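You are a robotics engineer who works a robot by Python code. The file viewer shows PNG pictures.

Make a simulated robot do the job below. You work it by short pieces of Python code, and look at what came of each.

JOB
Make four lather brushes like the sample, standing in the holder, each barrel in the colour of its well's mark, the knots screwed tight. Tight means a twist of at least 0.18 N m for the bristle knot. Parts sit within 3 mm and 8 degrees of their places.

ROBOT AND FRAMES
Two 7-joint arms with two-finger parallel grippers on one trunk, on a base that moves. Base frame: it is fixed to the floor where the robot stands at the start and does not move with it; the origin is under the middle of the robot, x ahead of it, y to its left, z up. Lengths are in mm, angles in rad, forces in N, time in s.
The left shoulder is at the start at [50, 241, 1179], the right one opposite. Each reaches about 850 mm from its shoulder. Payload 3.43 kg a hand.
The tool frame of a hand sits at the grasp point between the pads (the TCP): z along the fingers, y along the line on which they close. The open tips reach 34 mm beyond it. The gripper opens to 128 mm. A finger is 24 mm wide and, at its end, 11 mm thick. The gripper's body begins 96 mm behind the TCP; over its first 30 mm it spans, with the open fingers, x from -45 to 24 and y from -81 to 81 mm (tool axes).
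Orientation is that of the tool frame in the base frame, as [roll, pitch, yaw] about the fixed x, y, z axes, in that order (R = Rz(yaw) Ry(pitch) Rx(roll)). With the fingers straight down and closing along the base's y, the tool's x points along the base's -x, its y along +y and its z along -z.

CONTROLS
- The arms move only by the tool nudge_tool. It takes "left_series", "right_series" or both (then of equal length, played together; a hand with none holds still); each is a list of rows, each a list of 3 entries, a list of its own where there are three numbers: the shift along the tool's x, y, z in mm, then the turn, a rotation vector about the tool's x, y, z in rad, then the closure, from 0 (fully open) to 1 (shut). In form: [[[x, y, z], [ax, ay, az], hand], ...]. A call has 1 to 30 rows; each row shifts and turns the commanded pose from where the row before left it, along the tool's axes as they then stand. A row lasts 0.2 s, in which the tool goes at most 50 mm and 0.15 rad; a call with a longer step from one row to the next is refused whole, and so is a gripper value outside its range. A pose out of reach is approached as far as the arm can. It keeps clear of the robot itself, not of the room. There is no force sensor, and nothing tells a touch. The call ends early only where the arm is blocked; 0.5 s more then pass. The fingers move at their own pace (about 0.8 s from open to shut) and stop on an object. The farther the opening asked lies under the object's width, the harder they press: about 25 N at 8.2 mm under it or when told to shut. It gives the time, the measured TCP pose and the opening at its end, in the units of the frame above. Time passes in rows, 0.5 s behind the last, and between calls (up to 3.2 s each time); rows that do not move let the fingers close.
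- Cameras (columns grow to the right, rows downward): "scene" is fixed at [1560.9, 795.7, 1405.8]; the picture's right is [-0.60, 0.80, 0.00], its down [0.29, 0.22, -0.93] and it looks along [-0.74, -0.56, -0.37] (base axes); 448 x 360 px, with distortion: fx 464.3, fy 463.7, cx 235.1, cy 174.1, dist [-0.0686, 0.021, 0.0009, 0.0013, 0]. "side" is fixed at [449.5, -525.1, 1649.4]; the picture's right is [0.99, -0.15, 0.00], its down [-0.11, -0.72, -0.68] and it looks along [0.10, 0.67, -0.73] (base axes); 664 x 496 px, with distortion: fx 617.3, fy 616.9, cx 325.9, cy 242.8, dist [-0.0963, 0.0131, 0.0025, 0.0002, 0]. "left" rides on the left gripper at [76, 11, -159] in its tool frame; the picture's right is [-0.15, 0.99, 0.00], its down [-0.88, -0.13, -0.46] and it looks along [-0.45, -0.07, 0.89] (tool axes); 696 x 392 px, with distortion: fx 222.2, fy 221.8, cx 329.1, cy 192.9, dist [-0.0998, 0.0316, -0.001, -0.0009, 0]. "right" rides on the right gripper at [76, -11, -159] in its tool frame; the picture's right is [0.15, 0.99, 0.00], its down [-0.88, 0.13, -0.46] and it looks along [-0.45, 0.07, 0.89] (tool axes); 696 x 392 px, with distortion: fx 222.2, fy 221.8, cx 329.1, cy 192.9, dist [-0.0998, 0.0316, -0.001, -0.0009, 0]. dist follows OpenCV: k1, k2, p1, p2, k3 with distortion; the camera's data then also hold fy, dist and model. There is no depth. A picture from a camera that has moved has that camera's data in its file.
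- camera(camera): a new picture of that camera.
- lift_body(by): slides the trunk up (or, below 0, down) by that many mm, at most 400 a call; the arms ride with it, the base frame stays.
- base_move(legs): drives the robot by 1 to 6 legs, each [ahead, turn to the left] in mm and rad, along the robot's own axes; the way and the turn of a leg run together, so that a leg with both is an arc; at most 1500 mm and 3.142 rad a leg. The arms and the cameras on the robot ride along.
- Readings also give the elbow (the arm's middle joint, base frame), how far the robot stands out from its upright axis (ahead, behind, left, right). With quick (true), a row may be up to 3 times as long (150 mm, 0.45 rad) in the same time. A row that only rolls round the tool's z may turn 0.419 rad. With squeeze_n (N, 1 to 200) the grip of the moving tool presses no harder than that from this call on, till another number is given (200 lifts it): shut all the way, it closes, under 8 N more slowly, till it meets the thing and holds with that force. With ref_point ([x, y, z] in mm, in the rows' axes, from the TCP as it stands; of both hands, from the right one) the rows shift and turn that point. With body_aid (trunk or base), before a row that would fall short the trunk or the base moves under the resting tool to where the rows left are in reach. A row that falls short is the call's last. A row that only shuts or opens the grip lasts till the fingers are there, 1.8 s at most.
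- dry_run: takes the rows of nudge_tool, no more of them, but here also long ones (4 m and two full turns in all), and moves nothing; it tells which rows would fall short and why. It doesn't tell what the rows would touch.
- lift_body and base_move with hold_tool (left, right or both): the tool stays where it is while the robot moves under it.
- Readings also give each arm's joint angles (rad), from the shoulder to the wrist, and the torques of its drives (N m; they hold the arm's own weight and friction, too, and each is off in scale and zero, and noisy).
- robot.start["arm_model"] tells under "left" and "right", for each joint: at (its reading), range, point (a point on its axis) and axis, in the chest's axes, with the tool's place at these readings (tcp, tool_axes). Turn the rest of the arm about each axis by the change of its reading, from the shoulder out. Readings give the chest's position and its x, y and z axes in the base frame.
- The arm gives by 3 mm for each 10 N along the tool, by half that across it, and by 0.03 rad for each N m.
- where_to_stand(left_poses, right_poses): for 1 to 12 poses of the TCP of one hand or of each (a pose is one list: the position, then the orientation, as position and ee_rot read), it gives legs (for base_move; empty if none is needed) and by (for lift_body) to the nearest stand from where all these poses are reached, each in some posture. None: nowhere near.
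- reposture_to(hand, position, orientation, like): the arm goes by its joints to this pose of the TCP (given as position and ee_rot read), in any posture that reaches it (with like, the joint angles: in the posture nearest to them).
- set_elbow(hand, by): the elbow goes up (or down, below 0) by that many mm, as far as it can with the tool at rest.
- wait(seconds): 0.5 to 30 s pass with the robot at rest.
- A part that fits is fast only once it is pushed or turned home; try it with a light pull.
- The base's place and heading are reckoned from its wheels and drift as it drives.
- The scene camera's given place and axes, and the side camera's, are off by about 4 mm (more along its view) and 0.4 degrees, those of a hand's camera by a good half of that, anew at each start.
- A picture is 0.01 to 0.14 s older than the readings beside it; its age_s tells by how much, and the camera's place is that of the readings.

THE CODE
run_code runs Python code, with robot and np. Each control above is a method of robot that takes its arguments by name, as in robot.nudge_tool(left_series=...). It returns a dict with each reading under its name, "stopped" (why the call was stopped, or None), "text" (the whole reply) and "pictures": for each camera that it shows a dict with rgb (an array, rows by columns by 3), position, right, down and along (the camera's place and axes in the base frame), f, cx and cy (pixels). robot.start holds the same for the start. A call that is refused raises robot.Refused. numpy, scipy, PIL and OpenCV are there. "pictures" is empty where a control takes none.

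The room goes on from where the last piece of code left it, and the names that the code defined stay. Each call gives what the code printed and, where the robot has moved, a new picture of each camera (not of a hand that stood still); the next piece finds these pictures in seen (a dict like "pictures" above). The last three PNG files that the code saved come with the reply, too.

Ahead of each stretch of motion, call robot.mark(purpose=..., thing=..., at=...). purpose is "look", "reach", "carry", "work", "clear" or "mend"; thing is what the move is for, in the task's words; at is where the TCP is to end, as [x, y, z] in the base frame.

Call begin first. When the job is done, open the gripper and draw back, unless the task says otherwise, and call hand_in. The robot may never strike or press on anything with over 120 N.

Request:
begin()

```text
The code runs in /workdir/runs/start0.
time_s: 0.0
left_position: [389.8, 205.4, 1113.5]
left_ee_rot: [-3.139, -0.001, -3.141]
left_finger_gap: 128.0
left_joint angles: [1.885, 0.834, -1.382, 1.922, 1.929, -1.881, 1.166]
left_joint torques: [11.78, -1.5, 4.28, -1.55, 0.01, -0.05, -0.02]
left_elbow: [261.6, 458.9, 1250.1]
right_position: [353.4, -117.9, 1168.4]
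right_ee_rot: [3.141, 0.001, -3.141]
right_finger_gap: 128.0
right_joint angles: [2.133, 0.586, -1.478, 1.854, -0.995, 1.806, -1.782]
right_joint torques: [11.53, -0.75, 4.86, -2.53, -0.03, 0.08, -0.06]
right_elbow: [278.9, -397.0, 1326.0]
trunk travel left (down, up): [-350.0, 51.0]
robot x, y, heading: [-0.2, 1.9, -0.002]
stands out: [435.0, 280.0, 522.0, 455.0]
chest position: [0.0, -0.7, 1178.4]
chest axes: [[1.0, 0.0, 0.0], [0.0, 1.0, 0.0], [0.0, 0.0, 1.0]]
at 0 s; pictures: scene, right, left, side
```

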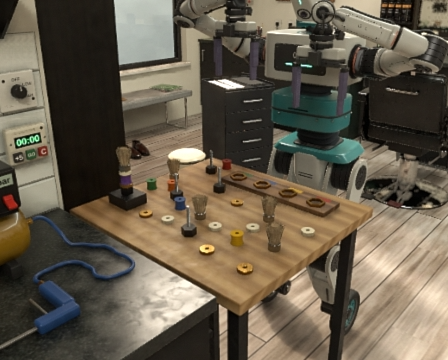

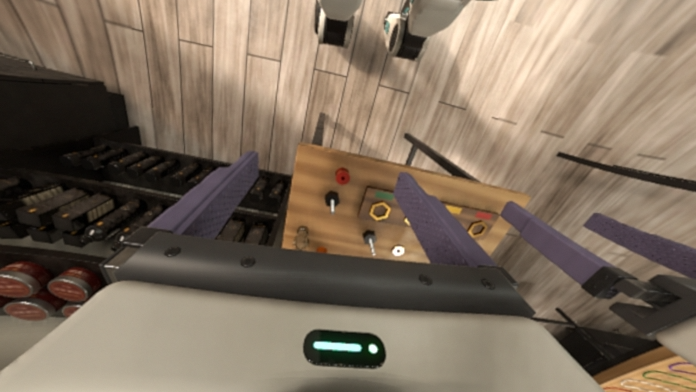

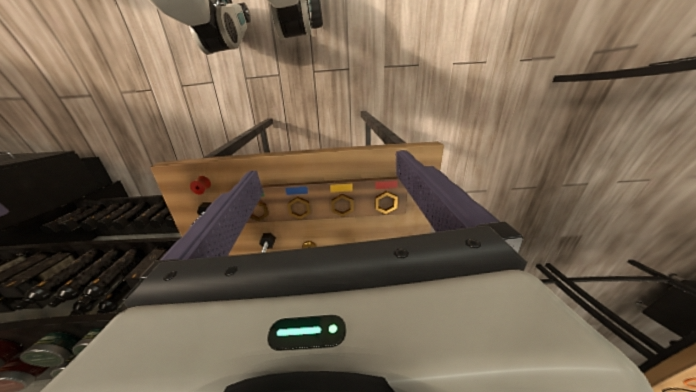

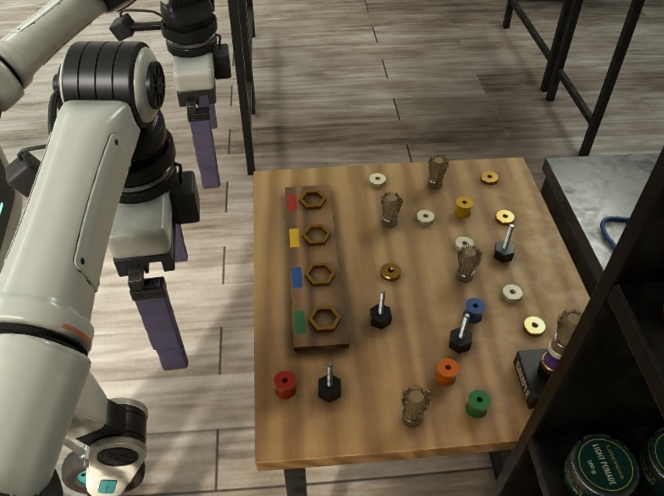

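```python
from PIL import Image
import cv2, json
print(robot.start.keys())
for k,v in robot.start.items():
    if k not in ('pictures','text'): print(k, v)
P=robot.start['pictures']
for k,v in P.items():
    print(k,{a:b for a,b in v.items() if a!='rgb'})
def crop(img,x0,y0,x1,y1,s,name):
    im=Image.fromarray(np.asarray(img).astype(np.uint8)).crop((x0,y0,x1,y1)).resize((int((x1-x0)*s),int((y1-y0)*s)),Image.BICUBIC)
    im.save(name)
crop(P['side']['rgb'],240,140,620,480,3.5,'a.png')
crop(P['scene']['rgb'],60,130,380,320,4.5,'b.png')
crop(P['scene']['rgb'],100,135,170,220,12,'c.png')
```

```text
dict_keys(['stopped', 'text', 'time_s', 'left_position', 'left_ee_rot', 'left_finger_gap', 'left_joint angles', 'left_joint torques', 'left_elbow', 'right_position', 'right_ee_rot', 'right_finger_gap', 'right_joint angles', 'right_joint torques', 'right_elbow', 'trunk travel left (down, up)', 'robot x, y, heading', 'stands out', 'chest position', 'chest axes', 'pictures', 'arm_model'])
stopped None
time_s 0.0
left_position [389.8, 205.4, 1113.5]
left_ee_rot [-3.139, -0.001, -3.141]
left_finger_gap 128.0
left_joint angles [1.885, 0.834, -1.382, 1.922, 1.929, -1.881, 1.166]
left_joint torques [11.78, -1.5, 4.28, -1.55, 0.01, -0.05, -0.02]
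left_elbow [261.6, 458.9, 1250.1]
right_position [353.4, -117.9, 1168.4]
right_ee_rot [3.141, 0.001, -3.141]
right_finger_gap 128.0
right_joint angles [2.133, 0.586, -1.478, 1.854, -0.995, 1.806, -1.782]
right_joint torques [11.53, -0.75, 4.86, -2.53, -0.03, 0.08, -0.06]
right_elbow [278.9, -397.0, 1326.0]
trunk travel left (down, up) [-350.0, 51.0]
robot x, y, heading [-0.2, 1.9, -0.002]
stands out [435.0, 280.0, 522.0, 455.0]
chest position [0.0, -0.7, 1178.4]
chest axes [[1.0, 0.0, 0.0], [0.0, 1.0, 0.0], [0.0, 0.0, 1.0]]
arm_model {'left': {'at': [1.88443, 0.83392, -1.383, 1.92143, 1.92876, -1.88094, 1.16518], 'range': [[-1.15192, 2.96706], [-0.40143, 2.56563], [-2.56563, 2.56563], [0.03491, 2.51327], [-2.86234, 2.86234], [-2.00713, 2.00713], [-3.00197, 3.00197]], 'point': [[50.0, 176.7, 0.0], [50.0, 241.1, 0.0], [109.4, 310.0, 19.3], [260.8, 457.5, 72.3], [313.3, 383.0, 108.4], [390.1, 204.6, 170.9], [390.1, 204.5, 115.9]], 'axis': [[0.0, -1.0, 0.0], [-0.3085, 0.0, 0.9512], [-0.6392, -0.7406, -0.2073], [0.4346, -0.1255, -0.8918], [-0.3764, 0.8743, -0.3064], [-0.9186, -0.3951, 0.0008], [0.0003, 0.0015, 1.0]], 'slides': [False, False, False, False, False, False, False], 'tcp': [390.0, 204.3, -65.1], 'tool_axes': [[-1.0, -0.0006, 0.0003], [-0.0006, 1.0, -0.0015], [-0.0003, -0.0015, -1.0]]}, 'right': {'at': [2.13244, 0.58626, -1.47812, 1.85337, -0.99466, 1.80624, -1.78181], 'range': [[-1.15192, 2.96706], [-0.40143, 2.56563], [-2.56563, 2.56563], [0.03491, 2.51327], [-2.86234, 2.86234], [-2.00713, 2.00713], [-3.00197, 3.00197]], 'point': [[50.0, -176.8, 0.0], [50.0, -241.2, 0.0], [115.6, -292.6, 41.3], [276.9, -396.1, 145.0], [312.3, -310.8, 178.0], [353.9, -116.8, 225.6], [353.9, -116.8, 170.6]], 'axis': [[0.0, -1.0, 0.0], [0.5326, 0.0, -0.8464], [0.705, -0.5533, 0.4436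], [-0.5737, -0.0771, 0.8155], [0.2038, 0.9508, 0.2333], [-0.9778, 0.2096, 0.0], [0.0, 0.0001, -1.0]], 'slides': [False, False, False, False, False, False, False], 'tcp': [353.9, -116.8, -10.4], 'tool_axes': [[-1.0, 0.0002, 0.0], [0.0002, 1.0, 0.0001], [0.0, 0.0001, -1.0]]}}
scene {'position': array([1560.9,  795.7, 1405.8]), 'right': array([-0.6041,  0.7969,  0.    ]), 'down': array([ 0.294 ,  0.2229, -0.9294]), 'along': array([-0.7407, -0.5615, -0.369 ]), 'f': 464.3, 'cx': 235.1, 'cy': 174.1, 'fy': 463.7, 'dist': array([-0.0686,  0.021 ,  0.0009,  0.0013,  0.    ]), 'model': 'radial', 'age_s': 0.122}
right {'position': array([ 277.5, -129.4, 1328.5]), 'right': array([-0.1461,  0.9892, -0.    ]), 'down': array([0.8809, 0.1301, 0.455 ]), 'along': array([ 0.4501,  0.0664, -0.8905]), 'f': 222.2, 'cx': 329.1, 'cy': 192.9, 'fy': 221.8, 'dist': array([-0.0998,  0.0316, -0.001 , -0.0009,  0.    ]), 'model': 'radial', 'age_s': 0.047}
left {'position': array([ 314.7,  216. , 1272.8]), 'right': array([ 1.459e-01,  9.893e-01, -5.000e-04]), 'down': array([ 0.8807, -0.1297,  0.4554]), 'along': array([ 0.4505, -0.0668, -0.8903]), 'f': 222.2, 'cx': 329.1, 'cy': 192.9, 'fy': 221.8, 'dist': array([-0.0998,  0.0316, -0.001 , -0.0009,  0.    ]), 'model': 'radial', 'age_s': 0.037}
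side {'position': array([ 449.5, -525.1, 1649.4]), 'right': array([ 0.9882, -0.1531,  0.    ]), 'down': array([-0.1121, -0.7234, -0.6813]), 'along': array([ 0.1043,  0.6733, -0.732 ]), 'f': 617.3, 'cx': 325.9, 'cy': 242.8, 'fy': 616.9, 'dist': array([-0.0963,  0.0131,  0.0025,  0.0002,  0.    ]), 'model': 'radial', 'age_s': 0.069}
at 0 s; pictures: a.png, b.png, c.png
```

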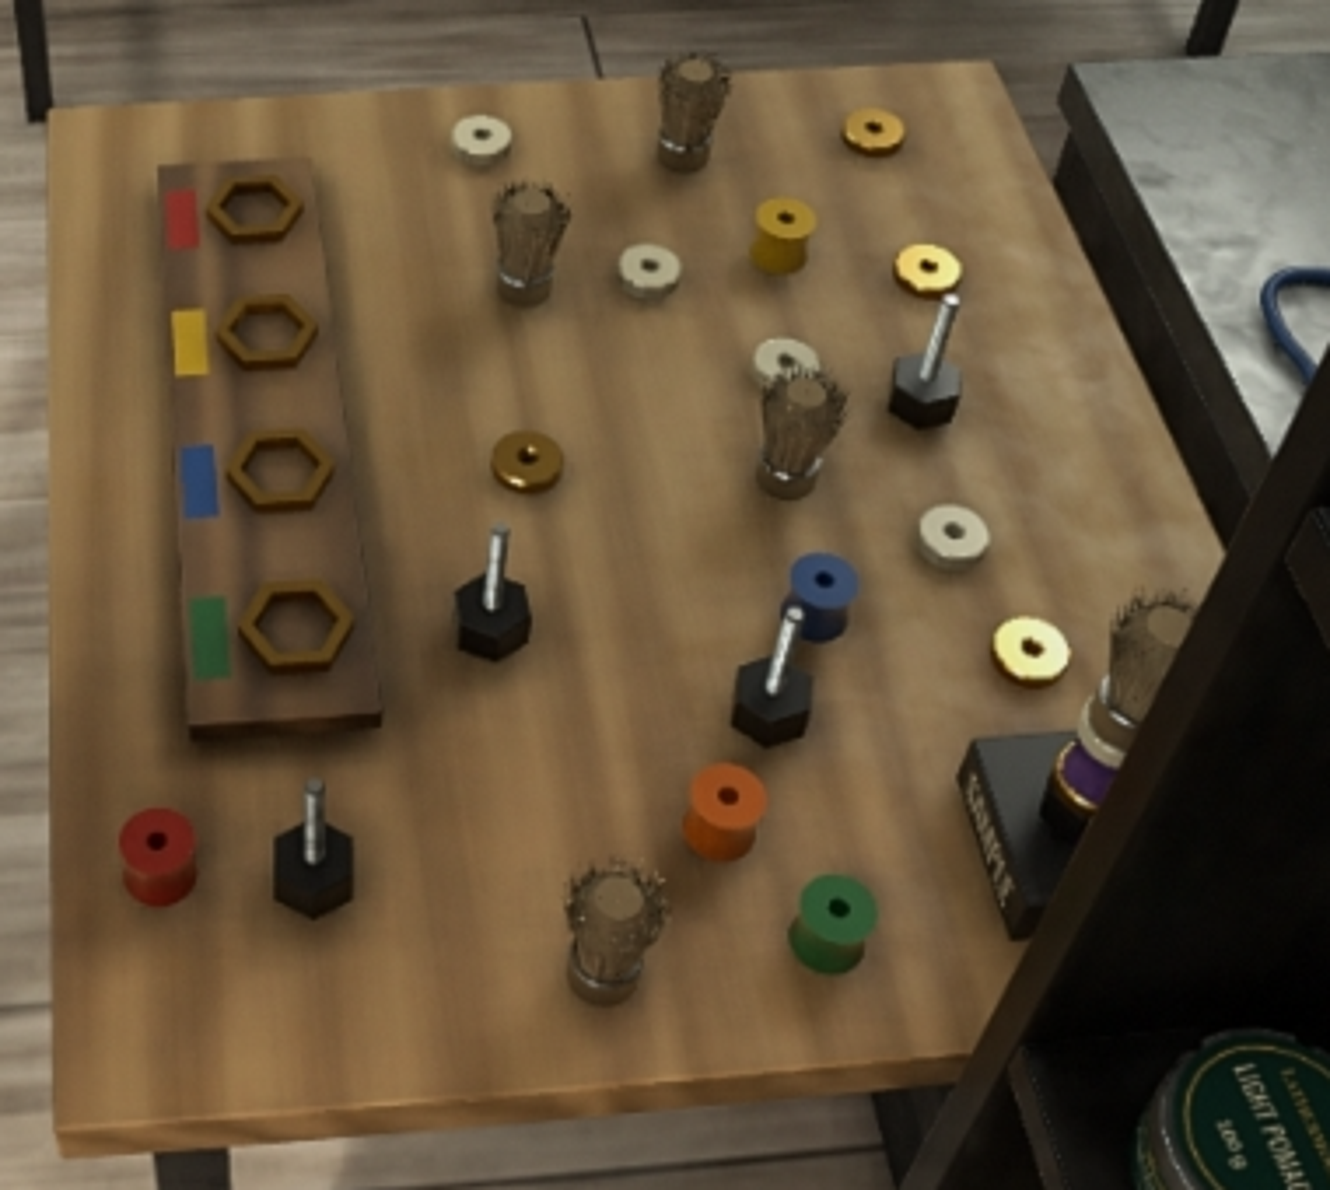

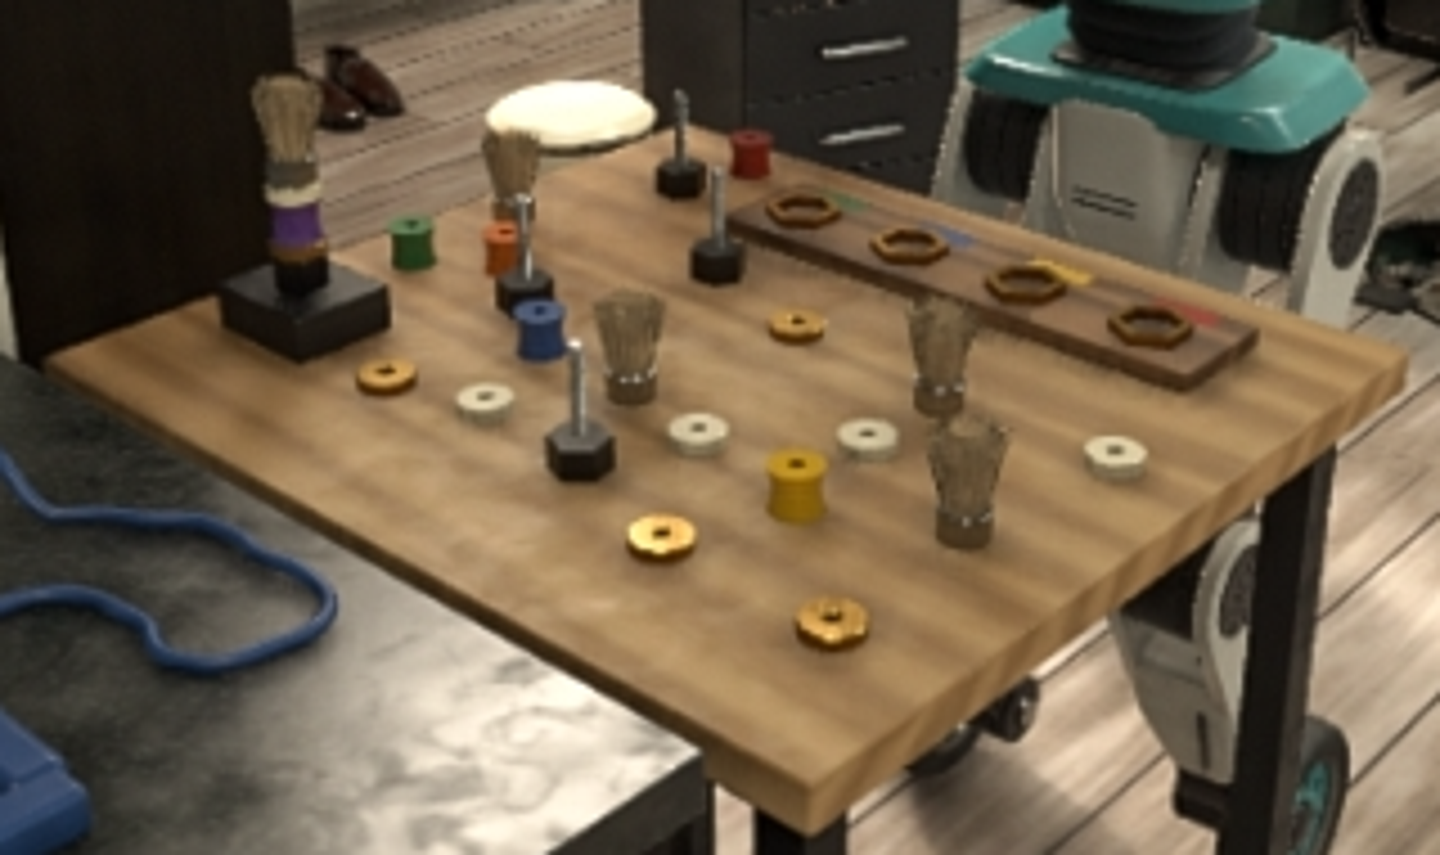

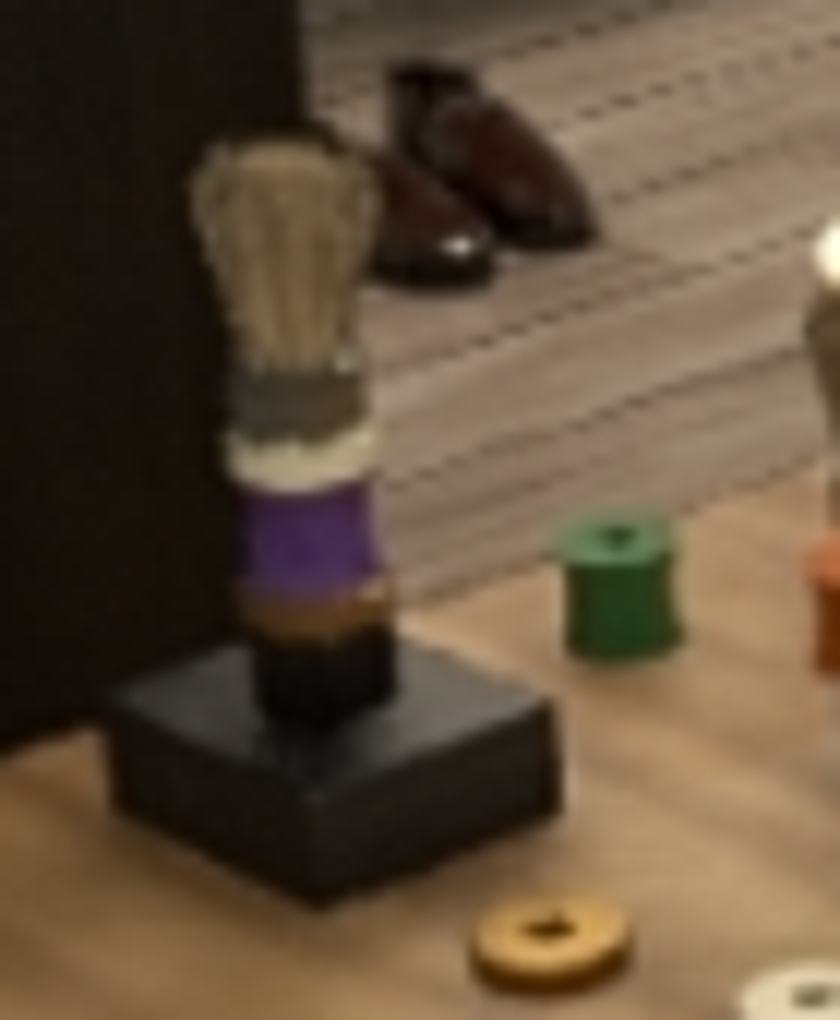

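```python
from scipy.spatial.transform import Rotation as Rot
def K(c): return np.array([[c['f'],0,c['cx']],[0,c.get('fy',c['f']),c['cy']],[0,0,1.]])
def Rc(c): 
    M=np.array([c['right'],c['down'],c['along']],float)
    u,s,vt=np.linalg.svd(M); return u@vt
def proj(c,X):
    X=np.atleast_2d(np.array(X,float))
    Xc=(X-np.array(c['position']))@Rc(c).T
    x=Xc[:,0]/Xc[:,2]; y=Xc[:,1]/Xc[:,2]
    k1,k2,p1,p2,k3=c['dist']
    r2=x*x+y*y
    d=1+k1*r2+k2*r2*r2+k3*r2**3
    xd=x*d+2*p1*x*y+p2*(r2+2*x*x); yd=y*d+p1*(r2+2*y*y)+2*p2*x*y
    return np.stack([c['f']*xd+c['cx'],c['fy']*yd+c['cy']],1)
def ray(c,uv):
    p=cv2.undistortPointsIter(np.array(uv,float).reshape(-1,1,2),K(c),np.array(c['dist'],float),None,None,(cv2.TERM_CRITERIA_COUNT|cv2.TERM_CRITERIA_EPS,100,1e-10)).reshape(-1,2)
    d=np.c_[p,np.ones(len(p))]@Rc(c)
    return d/np.linalg.norm(d,axis=1,keepdims=True)
def onz(c,uv,z):
    d=ray(c,uv); o=np.array(c['position'],float)
    return o+d*((z-o[2])/d[:,2])[:,None]
def tri(obs):
    A=np.zeros((3,3));b=np.zeros(3)
    for c,uv in obs:
        d=ray(c,uv)[0];M=np.eye(3)-np.outer(d,d);A+=M;b+=M@np.array(c['position'])
    X=np.linalg.solve(A,b)
    return X,[np.round(proj(c,X)[0]-np.array(uv),2) for c,uv in obs]
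S=P['side'];C=P['scene']
def sa(u,v): return (240+u/3.5-0.5,140+v/3.5-0.5)
def sb(u,v): return (60+u/4.5-0.5,130+v/4.5-0.5)
pts={
'white1':((482,134),(1115,450)),
'white2':((650,265),(868,433)),
'white3':((786,360),(698,427)),
'white4':((954,531),(485,397)),
'brass1':((874,128),(832,615)),
'brass2':((928,266),(661,532)),
'brass3':((528,456),(797,321)),
'brass4':((1032,647),(386,371)),
'yellow':((786,217),(797,463)),
'blue':((824,579),(540,310)),
'orange':((728,795),(505,232)),
'green':((839,907),(412,226)),
'red':((157,840),(752,137)),
'rod1':((951,299),(575,342)),
'rod2':((500,530),(718,170)),
'rod3':((795,612),(524,198)),
'rod4':((316,786),(681,93)),
'wred':((255,205),(1151,322)),
'wyel':((268,328),(1026,280)),
'wblue':((280,466),(909,242)),
'wgreen':((296,623),(804,207)),
'tabNL':((48,110),(1408,352)),
'tabFL':((992,62),(810,787)),
'tabNR':((57,1132),(690,125)),
'knot1':((697,68),(968,427)),
'knot2':((533,203),(943,308)),
'knot3':((808,393),(630,300)),
'knot4':((620,900),(511,137)),
}
T={}
for k,(a,b) in pts.items():
    X,e=tri([(S,sa(*a)),(C,sb(*b))]); T[k]=X
    print(k,np.round(X,1),e)
crop(P['left']['rgb'],140,130,460,270,4,'a.png')
crop(P['right']['rgb'],270,130,540,270,5,'b.png')
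```

```text
white1 [681.2 341.7 875.5] [array([-0.83, -0.85]), array([-0.83,  0.48])]
white2 [744.7 227.2 876.4] [array([-0.78, -0.63]), array([-0.68,  0.29])]
white3 [794.  151.  876.9] [array([-0.4 , -0.27]), array([-0.32,  0.1 ])]
white4 [838.4  34.8 877.3] [array([-0.23, -0.12]), array([-0.16,  0.03])]
brass1 [896.7 314.6 874.7] [array([-0.61, -0.42]), array([-0.64,  0.24])]
brass2 [888.  204.9 875.5] [array([-0.38, -0.23]), array([-0.34,  0.09])]
brass3 [654.1 111.3 876.4] [array([-0.85, -0.68]), array([-0.61,  0.25])]
brass4 [849.8 -33.  877.5] [array([-0.21, -0.1 ]), array([-0.14,  0.01])]
yellow [817.4 234.7 892.7] [array([-0.65, -0.47]), array([-0.59,  0.22])]
blue [762.8   5.8 894.7] [array([-0.37, -0.21]), array([-0.24,  0.05])]
orange [689.9 -93.8 895.3] [array([-0.28, -0.17]), array([-0.16,  0.03])]
green [ 718.7 -149.6  895. ] [array([-0.45, -0.24]), array([-0.23,  0.03])]
red [458.6 -77.1 895.8] [array([-1.35, -1.17]), array([-0.7 ,  0.31])]
rod1 [853.7 119.9 941.5] [array([-0.3 , -0.17]), array([-0.23,  0.06])]
rod2 [616.1  20.6 940.9] [array([-1.06, -0.83]), array([-0.65,  0.26])]
rod3 [725.5 -41.2 942.2] [array([-0.93, -0.55]), array([-0.54,  0.12])]
rod4 [520.  -90.9 942.9] [array([-1.5 , -1.21]), array([-0.76,  0.29])]
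wred [549.6 292.  887.1] [array([-0.87, -0.97]), array([-0.75,  0.49])]
wyel [543.4 202.7 888. ] [array([-1.03, -1.06]), array([-0.8 ,  0.47])]
wblue [536.7 112.7 888.8] [array([-0.7 , -0.66]), array([-0.48,  0.25])]
wgreen [530.2  23.7 889.2] [array([-0.97, -0.84]), array([-0.59,  0.27])]
tabNL [449.2 412.5 863.7] [array([-0.69, -0.92]), array([-0.66,  0.52])]
tabFL [991.9 373.  863.1] [array([-0.54, -0.34]), array([-0.65,  0.21])]
tabNR [ 407.4 -179.   868.3] [array([-1.97, -1.65]), array([-0.91,  0.35])]
knot1 [789.1 317.6 927.5] [array([-0.62, -0.55]), array([-0.62,  0.31])]
knot2 [679.6 230.2 926.7] [array([-1.02, -0.95]), array([-0.87,  0.45])]
knot3 [774.7  86.4 927.2] [array([-0.86, -0.55]), array([-0.62,  0.18])]
knot4 [ 626.  -149.8  929. ] [array([-0.91, -0.58]), array([-0.45,  0.1 ])]
at 0 s; pictures: a.png, b.png
```

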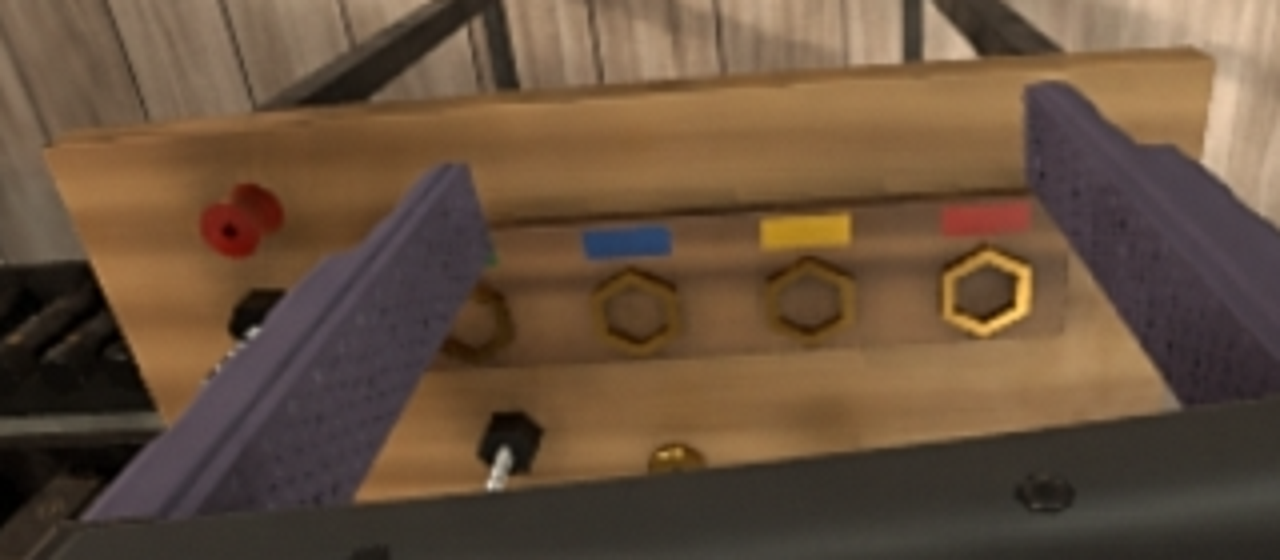

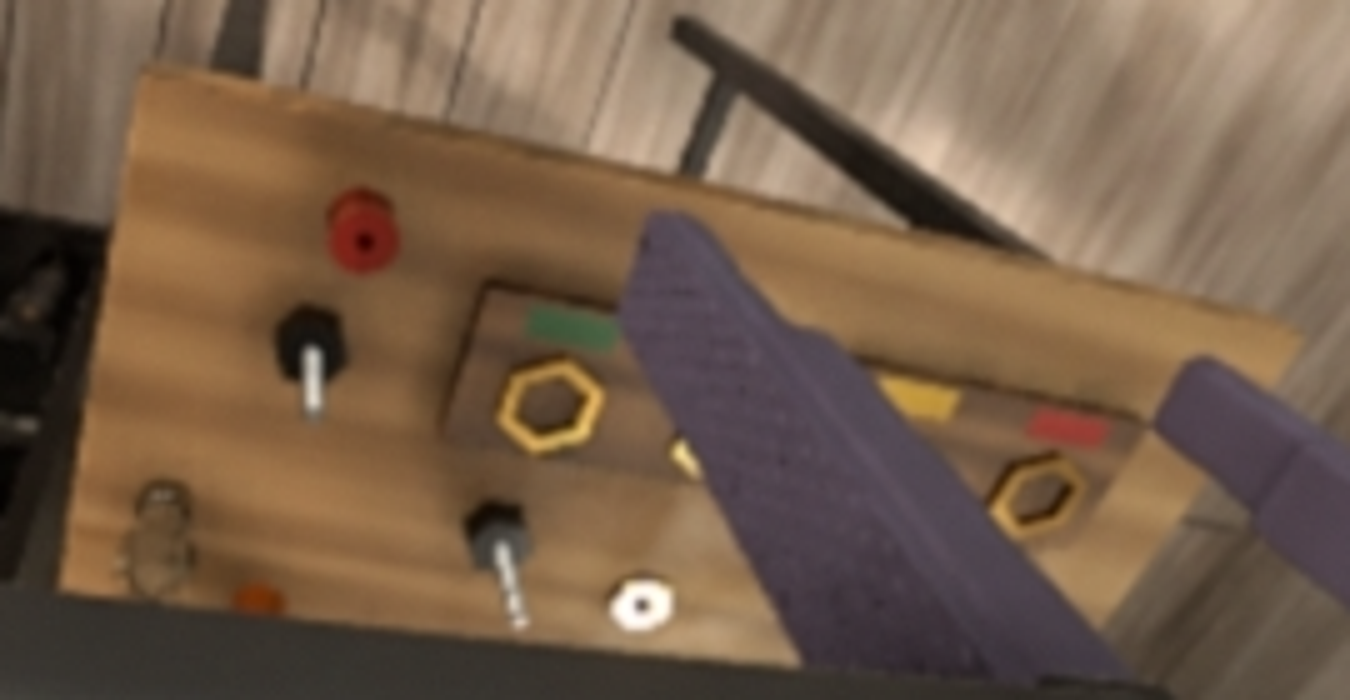

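```python
crop(P['scene']['rgb'],160,0,448,360,3.5,'a.png')
crop(P['side']['rgb'],0,0,664,496,2,'b.png')
crop(P['right']['rgb'],0,0,696,392,2,'c.png')
dn=[np.pi,0,np.pi]
L=[[897,315,900]+dn,[888,205,900]+dn,[854,120,900]+dn,[550,292,1000]+dn,[543,203,930]+dn]
R_=[[850,-33,900]+dn,[838,35,900]+dn,[459,-77,900]+dn,[530,24,1000]+dn,[719,-150,900]+dn]
r=robot.where_to_stand(left_poses=L,right_poses=R_)
print(r)
```

```text
{'stopped': None, 'text': 'legs: None\nby: None', 'legs': None, 'by': None, 'pictures': {}}
at 0 s; pictures: scene, side, a.png, b.png, c.png
```

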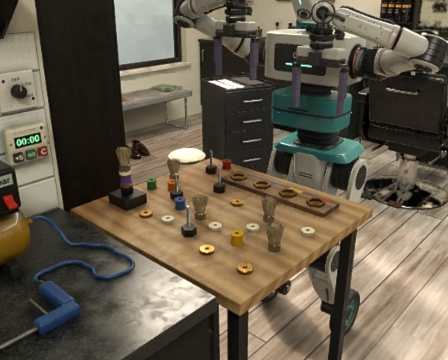

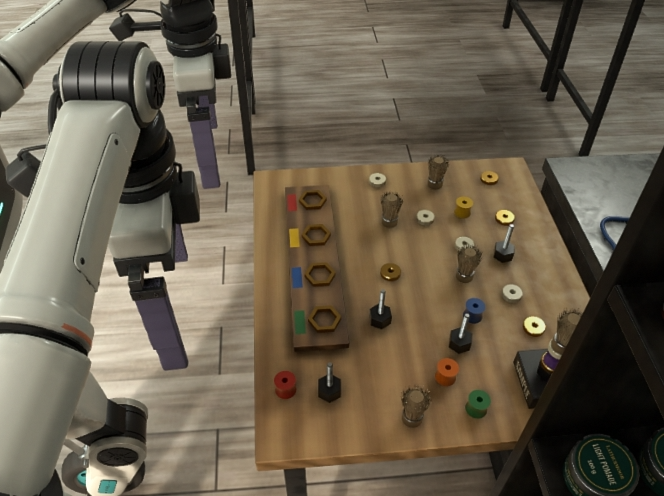

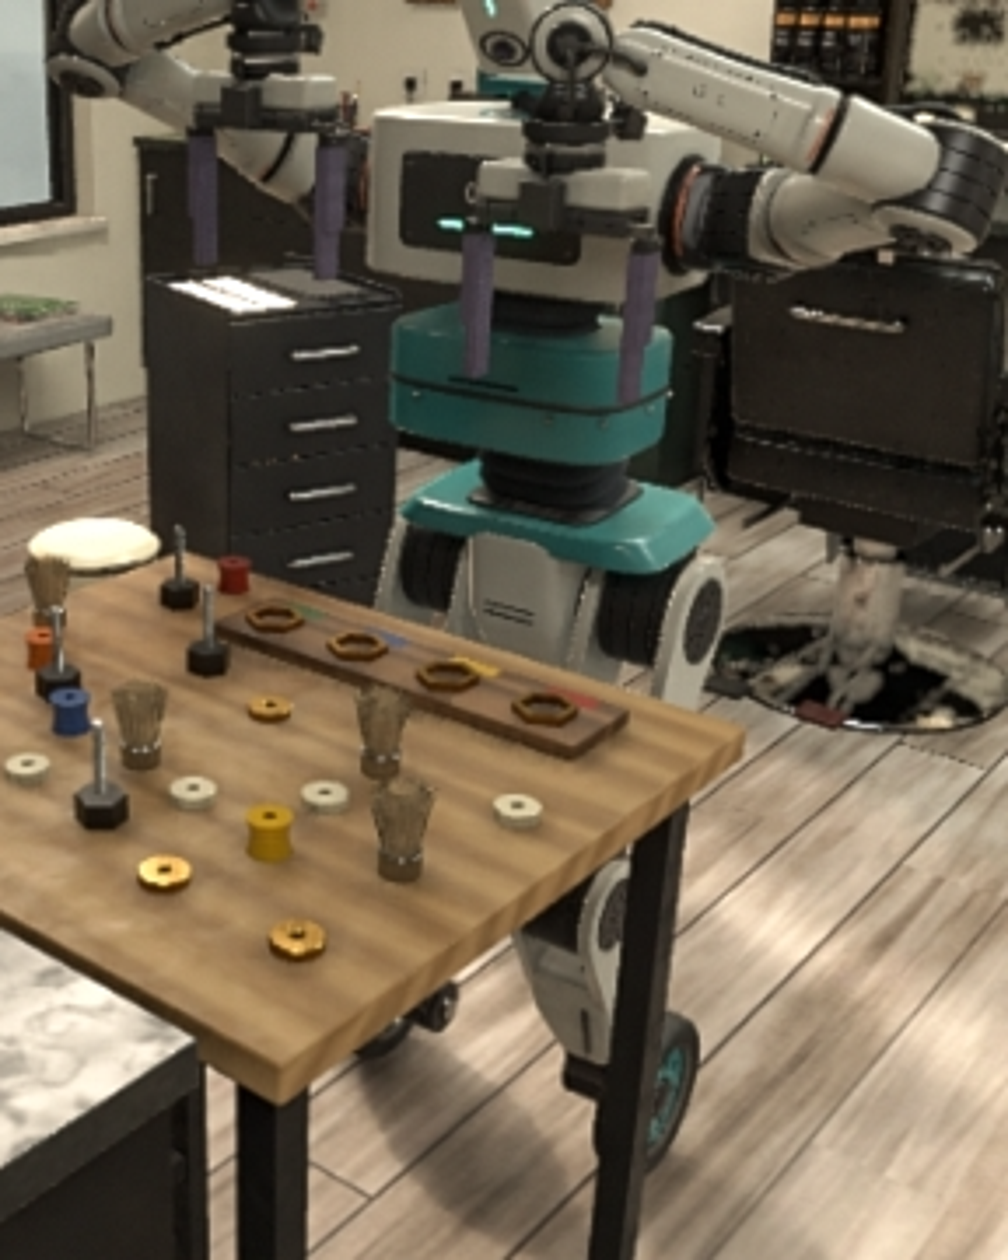

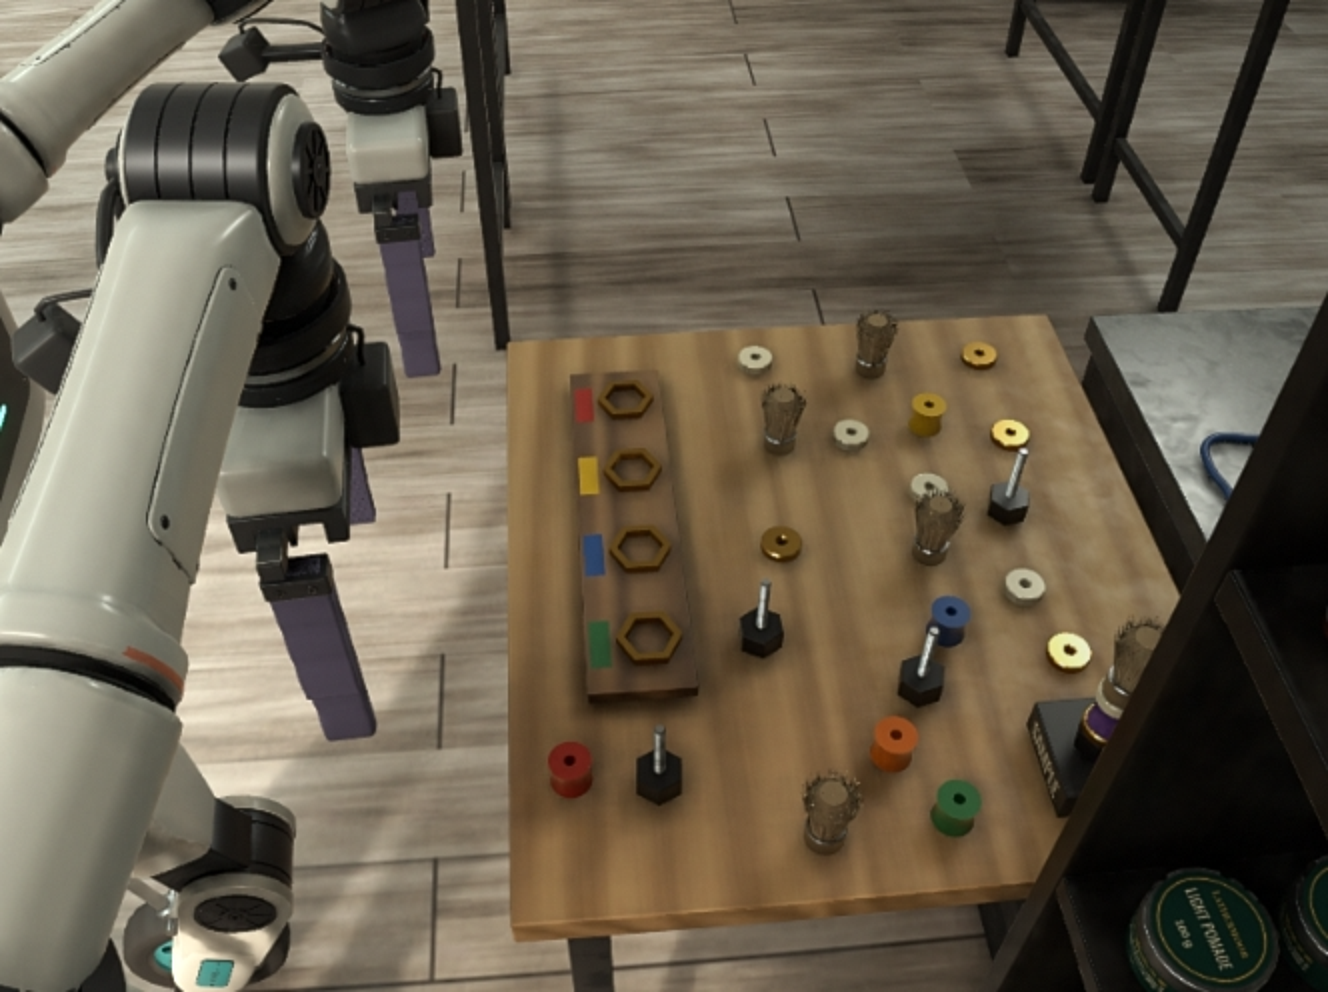

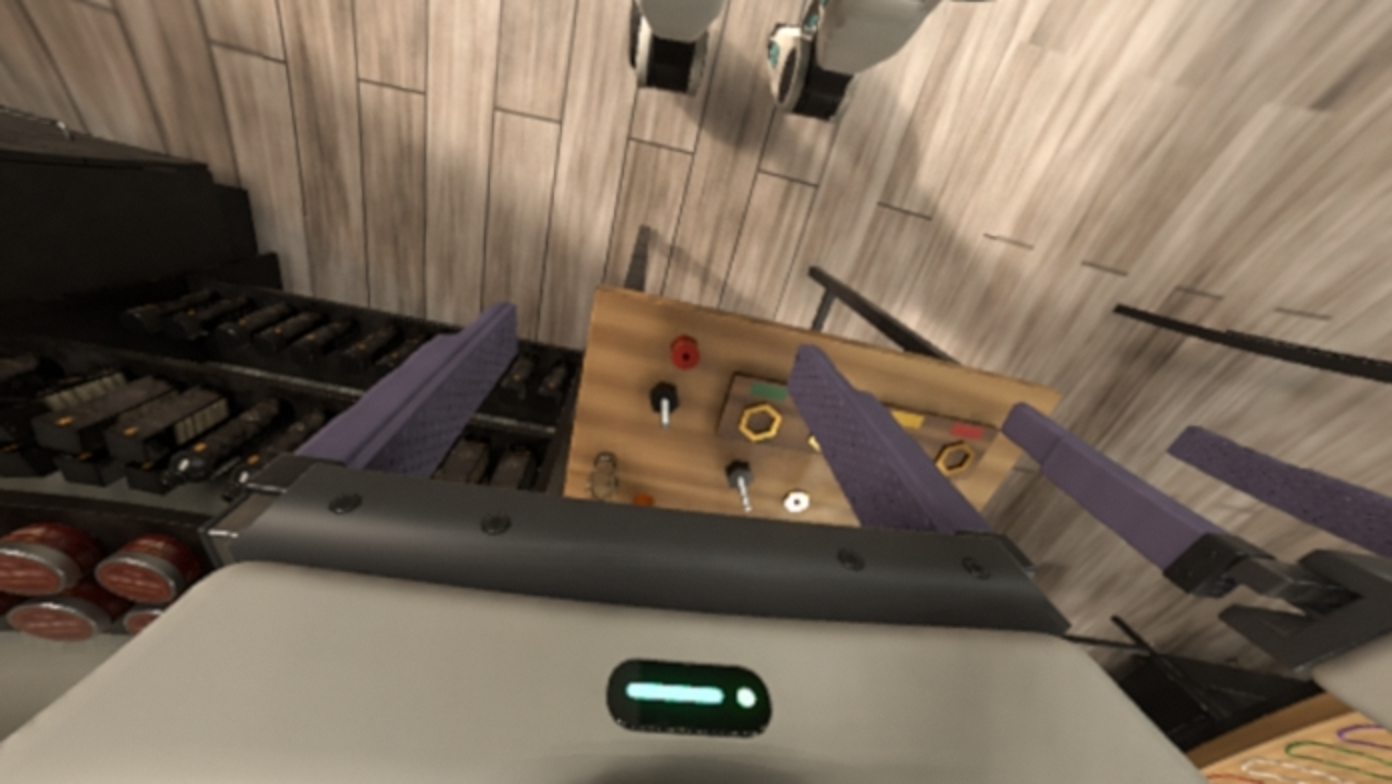

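```python
Rr=P['right'];Ll=P['left']
def vline(obs):
    A=np.zeros((2,2));b=np.zeros(2)
    for c,uv in obs:
        d=ray(c,uv)[0][:2];d/=np.linalg.norm(d);M=np.eye(2)-np.outer(d,d);A+=M;b+=M@np.array(c['position'][:2])
    return np.linalg.solve(A,b)
print('shelf front-left edge', vline([(S,(640,200)),(S,(520,430)),(C,(118,120)),(C,(110,20))]))
for uv in [(640,200),(520,430),(660,165)]:
    d=ray(S,uv)[0]; print(d[:2]/np.linalg.norm(d[:2]))
print('shelf back edge',ray(C,(50,100)), ray(C,(118,120)))
# shelf bottom front edge from right cam
print(onz(Rr,[(145,144),(200,154),(280,173)],50))
# table feet
print('table feet',onz(Rr,[(322,114),(407,135)],0), onz(Ll,[(272,120),(364,113)],0))
# knees
print('knee R',tri([(S,(140,420)),(Rr,(335,44))]))
print('knee R',tri([(Ll,(220,52)),(Rr,(335,44))]))
print('knee L',tri([(Ll,(293,35)),(Rr,(405,58))]))
print('knee L scene',tri([(C,(328,258)),(Rr,(400,30))]))
# chest front: green LED
print('chest led',tri([(C,(298,65)),(S,(2,207))]))
# waist corner
for uv in [(337,100),(300,115),(272,115),(340,165),(322,165),(358,150)]:
    d=ray(C,uv)[0]
    print(uv,[np.round(C['position']+d*((y-C['position'][1])/d[1])) for y in (0,100,150,-100)])
```

```text
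shelf front-left edge [ 827.64568491 -134.30859106]
[0.69770458 0.7163856 ]
[0.6929146  0.72101966]
[0.70089716 0.71326234]
shelf back edge [[-0.49875995 -0.84333198 -0.20007419]] [[-0.59886493 -0.76076252 -0.25020231]]
[[  755.99948633 -1199.38686743    50.        ]
 [  774.84893094  -853.64896345    50.        ]
 [  830.85942892  -355.78888781    50.        ]]
table feet [[ 451.223003   -144.82462013    0.        ]
 [ 492.56173807  376.88648766    0.        ]] [[ 459.3786692  -128.03532213    0.        ]
 [ 497.67355885  382.67113416    0.        ]]
knee R (array([ 242.53442036, -123.68188573,  911.05678863]), [array([-18.46,   4.24]), array([ 0.53, 16.32])])
knee R (array([ 158.4847679 , -127.49049428,  438.2031086 ]), [array([-0.52, -1.99]), array([-0.42,  1.86])])
knee L (array([157.79831932, 123.20653388, 444.89927953]), [array([-0.05, -0.54]), array([-0.18,  0.45])])
knee L scene (array([ 55.81568685, 108.54469502, 394.65074588]), [array([-3.6 ,  0.95]), array([ 4.08, -2.27])])
chest led (array([ 167.5477927 ,   10.64160099, 1178.64938733]), [array([ 1.27, -1.57]), array([3.46, 4.97])])
(337, 100) [array([-177.,    0.,  991.]), array([  41.,  100., 1043.]), array([ 150.,  150., 1069.]), array([-396., -100.,  939.])]
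(300, 115) [array([126.,   0., 990.]), array([ 306.,  100., 1042.]), array([ 396.,  150., 1068.]), array([ -55., -100.,  937.])]
(272, 115) [array([ 312.,    0., 1028.]), array([ 469.,  100., 1075.]), array([ 548.,  150., 1099.]), array([ 155., -100.,  980.])]
(340, 165) [array([-263.,   -0.,  682.]), array([-34., 100., 773.]), array([ 81., 150., 818.]), array([-492., -100.,  591.])]
(322, 165) [array([-82.,   0., 736.]), array([125., 100., 820.]), array([228., 150., 862.]), array([-288., -100.,  652.])]
(358, 150) [array([-457.,    0.,  700.]), array([-204.,  100.,  789.]), array([-77., 150., 833.]), array([-711., -100.,  612.])]
at 0 s; pictures: none, as the robot has not moved
```

```python
R0=np.diag([-1.,1,-1])
def Rz(a): return Rot.from_euler('z',a).as_matrix()
def Ry(a): return Rot.from_euler('y',a).as_matrix()
def ori(yaw,tilt=0): return Rz(np.radians(yaw))@Ry(-np.radians(tilt))@R0
def rpy2R(e): return Rot.from_euler('xyz',e).as_matrix()
def row(p0,Ra,p1,Rb,g):
    return [list(map(float,Ra.T@(np.array(p1)-np.array(p0)))),list(map(float,Rot.from_matrix(Ra.T@Rb).as_rotvec())),float(g)]
st=robot.start
def test(hand,stand,tip,yaw,tilt,via=None):
    A,y0,psi=stand
    Rw=ori(yaw,tilt); p=np.array(tip,float)-Rw[:,2]*34
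    Q=Rz(-np.radians(psi)); pr=Q@(p-np.array([A,y0,0])); Rr_=Q@Rw
    p0=np.array(st[hand+'_position']);Ra=rpy2R(st[hand+'_ee_rot'])
    r=robot.dry_run(**{hand+'_series':[row(p0,Ra,pr,Rr_,0.5)]})
    return r
r=test('left',(210,0,0),(897,315,867),0,15); print(r)
r=test('left',(210,0,0),(897,315,867),0,0); print(r['text'])
r=test('left',(210,0,0),(459,-77,875),-80,0); print(r['text'])
r=test('left',(210,0,0),(540,112,900),0,0); print(r['text'])
r=test('left',(210,0,0),(540,112,900),0,15); print(r['text'])
r=test('left',(210,0,0),(540,112,900),-45,15); print(r['text'])
```

```text
{'stopped': None, 'text': 'every row is in reach', 'every row is in reach': '', 'pictures': {}}
left hand would fall short: row 1 (row 1: the arm is stretched; short by 37.0 mm and 0.0 rad; no clear posture reaches the last pose from here; it does with the base 100.0 mm ahead and 0.0 to the left; it does with the tool turned by [0.367, -0.367, 0.0] rad about the base axes; with body_aid the robot looks for a place from which the rows are in reach)
every row is in reach
every row is in reach
every row is in reach
every row is in reach
at 0 s; pictures: scene, side
```

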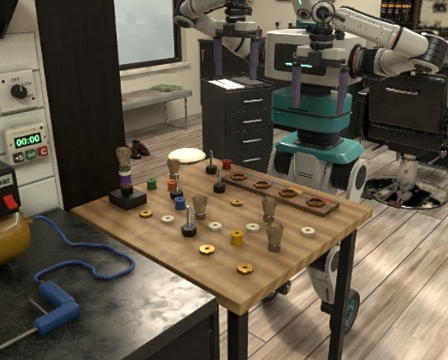

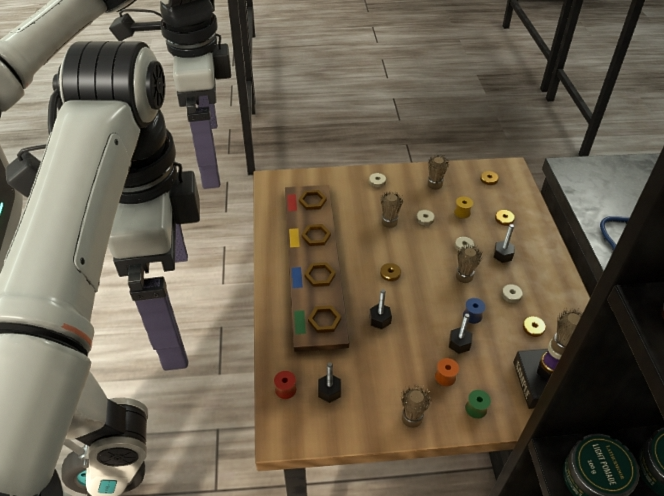

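```python
import time
def ok(r): return r['text'].startswith('every')
t0=time.time()
for A in (210,235):
    print('A',A)
    for k in ['white1','white2','white3','white4','brass1','brass2','brass3','brass4','yellow','blue','green','red','rod1','rod2','rod3','rod4','knot1','knot2','knot3','knot4','wred','wyel','wblue','wgreen']:
        out=[]
        for hand,sy in (('left',241),('right',-241)):
            X=T[k]; yaw=np.degrees(np.arctan2(X[1]-sy,X[0]-A-50)); d=np.hypot(X[1]-sy,X[0]-A-50)
            res=None
            if d<700:
                for tilt in (0,6,12,18):
                    if d-270*np.sin(np.radians(tilt))>615: continue
                    if ok(test(hand,(A,0,0),(X[0],X[1],900 if k[0]=='w' and k[1]!='h' else 868),yaw,tilt)): res=tilt;break
            out.append((hand,round(d),round(yaw),res))
        print(k,out)
print(time.time()-t0)
```

```text
A 210
white1 [('left', 433, 13, 0), ('right', 719, 54, None)]
white2 [('left', 485, -2, 0), ('right', 674, 44, None)]
white3 [('left', 542, -10, 0), ('right', 662, 36, 18)]
white4 [('left', 614, -20, 6), ('right', 641, 25, 12)]
brass1 [('left', 641, 7, 12), ('right', 845, 41, None)]
brass2 [('left', 629, -3, 6), ('right', 770, 35, None)]
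brass3 [('left', 415, -18, 0), ('right', 529, 42, 0)]
brass4 [('left', 650, -25, 12), ('right', 625, 19, 6)]
yellow [('left', 557, -1, 0), ('right', 733, 40, None)]
blue [('left', 555, -25, 0), ('right', 560, 26, 0)]
green [('left', 602, -40, 6), ('right', 468, 11, 0)]
red [('left', 375, -58, 0), ('right', 258, 40, 0)]
rod1 [('left', 606, -12, 0), ('right', 695, 31, None)]
rod2 [('left', 419, -32, 0), ('right', 442, 36, 0)]
rod3 [('left', 544, -31, 0), ('right', 507, 23, 0)]
rod4 [('left', 422, -52, 12), ('right', 300, 30, 0)]
knot1 [('left', 535, 8, 0), ('right', 769, 47, None)]
knot2 [('left', 420, -1, 0), ('right', 631, 48, None)]
knot3 [('left', 537, -17, 0), ('right', 610, 32, 6)]
knot4 [('left', 535, -47, None), ('right', 377, 14, 0)]
wred [('left', 294, 10, 0), ('right', 607, 61, None)]
wyel [('left', 286, -8, 0), ('right', 526, 57, 12)]
wblue [('left', 305, -25, 0), ('right', 449, 52, 0)]
wgreen [('left', 347, -39, 0), ('right', 378, 44, 0)]
A 235
white1 [('left', 409, 14, 0), ('right', 705, 56, None)]
white2 [('left', 460, -2, 0), ('right', 656, 46, None)]
white3 [('left', 517, -10, 0), ('right', 642, 38, 18)]
white4 [('left', 591, -20, 0), ('right', 618, 26, 6)]
brass1 [('left', 616, 7, 6), ('right', 826, 42, None)]
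brass2 [('left', 604, -3, 0), ('right', 750, 36, None)]
brass3 [('left', 391, -19, 0), ('right', 510, 44, 12)]
brass4 [('left', 628, -26, 6), ('right', 602, 20, 0)]
yellow [('left', 532, -1, 0), ('right', 714, 42, None)]
blue [('left', 533, -26, 0), ('right', 538, 27, 0)]
green [('left', 584, -42, 6), ('right', 443, 12, 0)]
red [('left', 362, -61, 0), ('right', 239, 43, 0)]
rod1 [('left', 581, -12, 0), ('right', 674, 32, 18)]
rod2 [('left', 398, -34, 0), ('right', 422, 38, 0)]
rod3 [('left', 523, -33, 0), ('right', 484, 24, 0)]
rod4 [('left', 407, -55, 6), ('right', 279, 33, 0)]
knot1 [('left', 510, 9, 0), ('right', 752, 48, None)]
knot2 [('left', 395, -2, 0), ('right', 615, 50, None)]
knot3 [('left', 514, -18, 0), ('right', 589, 34, 0)]
knot4 [('left', 519, -49, None), ('right', 353, 15, 0)]
wred [('left', 270, 11, 0), ('right', 595, 64, None)]
wyel [('left', 261, -8, 0), ('right', 513, 60, 12)]
wblue [('left', 283, -27, 0), ('right', 434, 55, 0)]
wgreen [('left', 328, -42, 0), ('right', 361, 47, 0)]
40.26254224777222
at 0 s; pictures: scene, side
```

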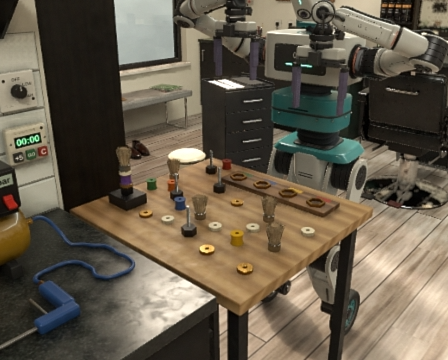

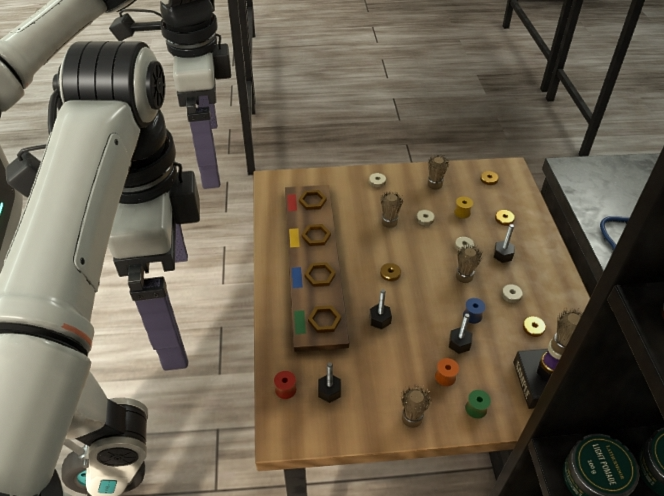

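```python
robot.mark(purpose='reach',thing='brush parts on the table',at=[615,205,1113])
r=robot.base_move(legs=[[225,0]])
print(r['text'])
last=r
```

```text
time_s: 6.1
left_position: [577.0, 204.2, 1112.5]
left_ee_rot: [-3.139, -0.001, 3.141]
left_finger_gap: 128.0
left_joint angles: [1.885, 0.834, -1.382, 1.922, 1.929, -1.881, 1.166]
left_joint torques: [11.82, -1.51, 4.42, -1.58, 0.02, -0.01, -0.01]
left_elbow: [447.2, 458.3, 1251.4]
right_position: [539.4, -116.9, 1168.7]
right_ee_rot: [3.141, 0.001, 3.141]
right_finger_gap: 128.0
right_joint angles: [2.133, 0.586, -1.478, 1.854, -0.995, 1.806, -1.782]
right_joint torques: [11.09, -0.71, 4.68, -2.55, 0.0, 0.06, -0.04]
right_elbow: [460.8, -396.9, 1322.5]
trunk travel left (down, up): [-350.0, 51.0]
robot x, y, heading: [185.4, 0.6, -0.004]
stands out: [435.0, 280.0, 522.0, 455.0]
chest position: [184.8, 1.1, 1179.1]
chest axes: [[1.0, -0.0018, 0.0], [0.0018, 1.0, 0.0], [0.0, 0.0, 1.0]]
stopped in leg 1: the robot was blocked (the scanner: something stands in the base's way); the commanded pose is now the measured one
at 6 s; pictures: scene, right, left, side
```

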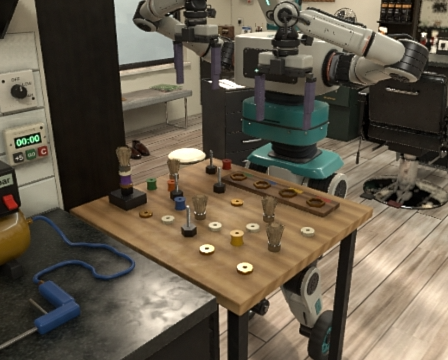

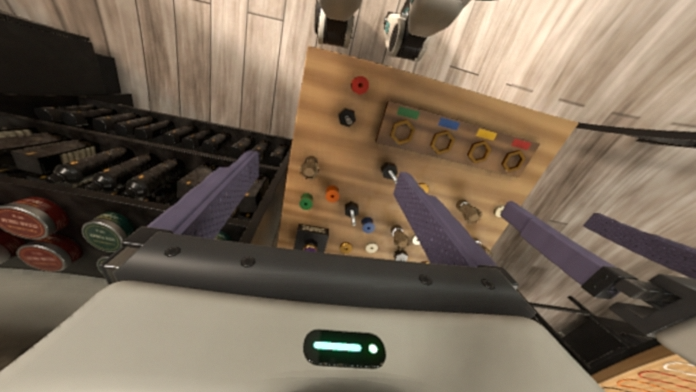

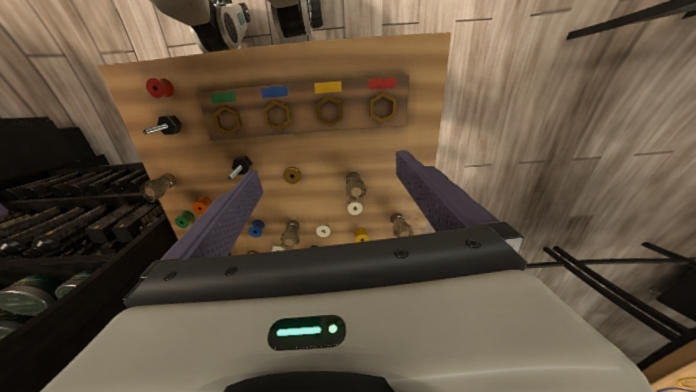

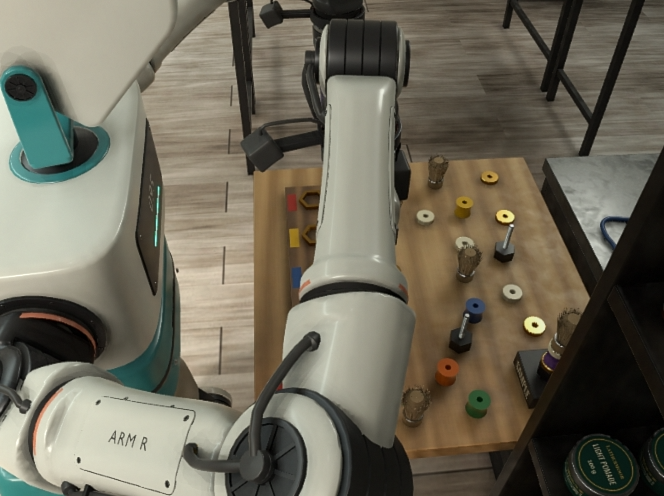

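```python
P1=dict(seen)
crop(P1['left']['rgb'],100,50,420,270,5,'a.png')
crop(P1['right']['rgb'],230,40,550,270,5,'b.png')
print({k:(v['position'],v['right'],v['down'],v['along']) for k,v in P1.items()})
print(last['pictures'].keys())
```

```text
{'scene': (array([1560.9,  795.7, 1405.8]), array([-0.6041,  0.7969,  0.    ]), array([ 0.294 ,  0.2229, -0.9294]), array([-0.7407, -0.5615, -0.369 ])), 'right': (array([ 462.6, -128. , 1326.6]), array([-0.144 ,  0.9896,  0.0022]), array([0.8806, 0.1272, 0.4565]), array([ 0.4515,  0.0677, -0.8897])), 'left': (array([ 500.8,  215. , 1273.7]), array([ 0.1469,  0.9892, -0.0023]), array([ 0.881 , -0.1299,  0.4548]), array([ 0.4497, -0.0688, -0.8906])), 'side': (array([ 449.5, -525.1, 1649.4]), array([ 0.9882, -0.1531,  0.    ]), array([-0.1121, -0.7234, -0.6813]), array([ 0.1043,  0.6733, -0.732 ]))}
dict_keys([])
at 6 s; pictures: a.png, b.png
```

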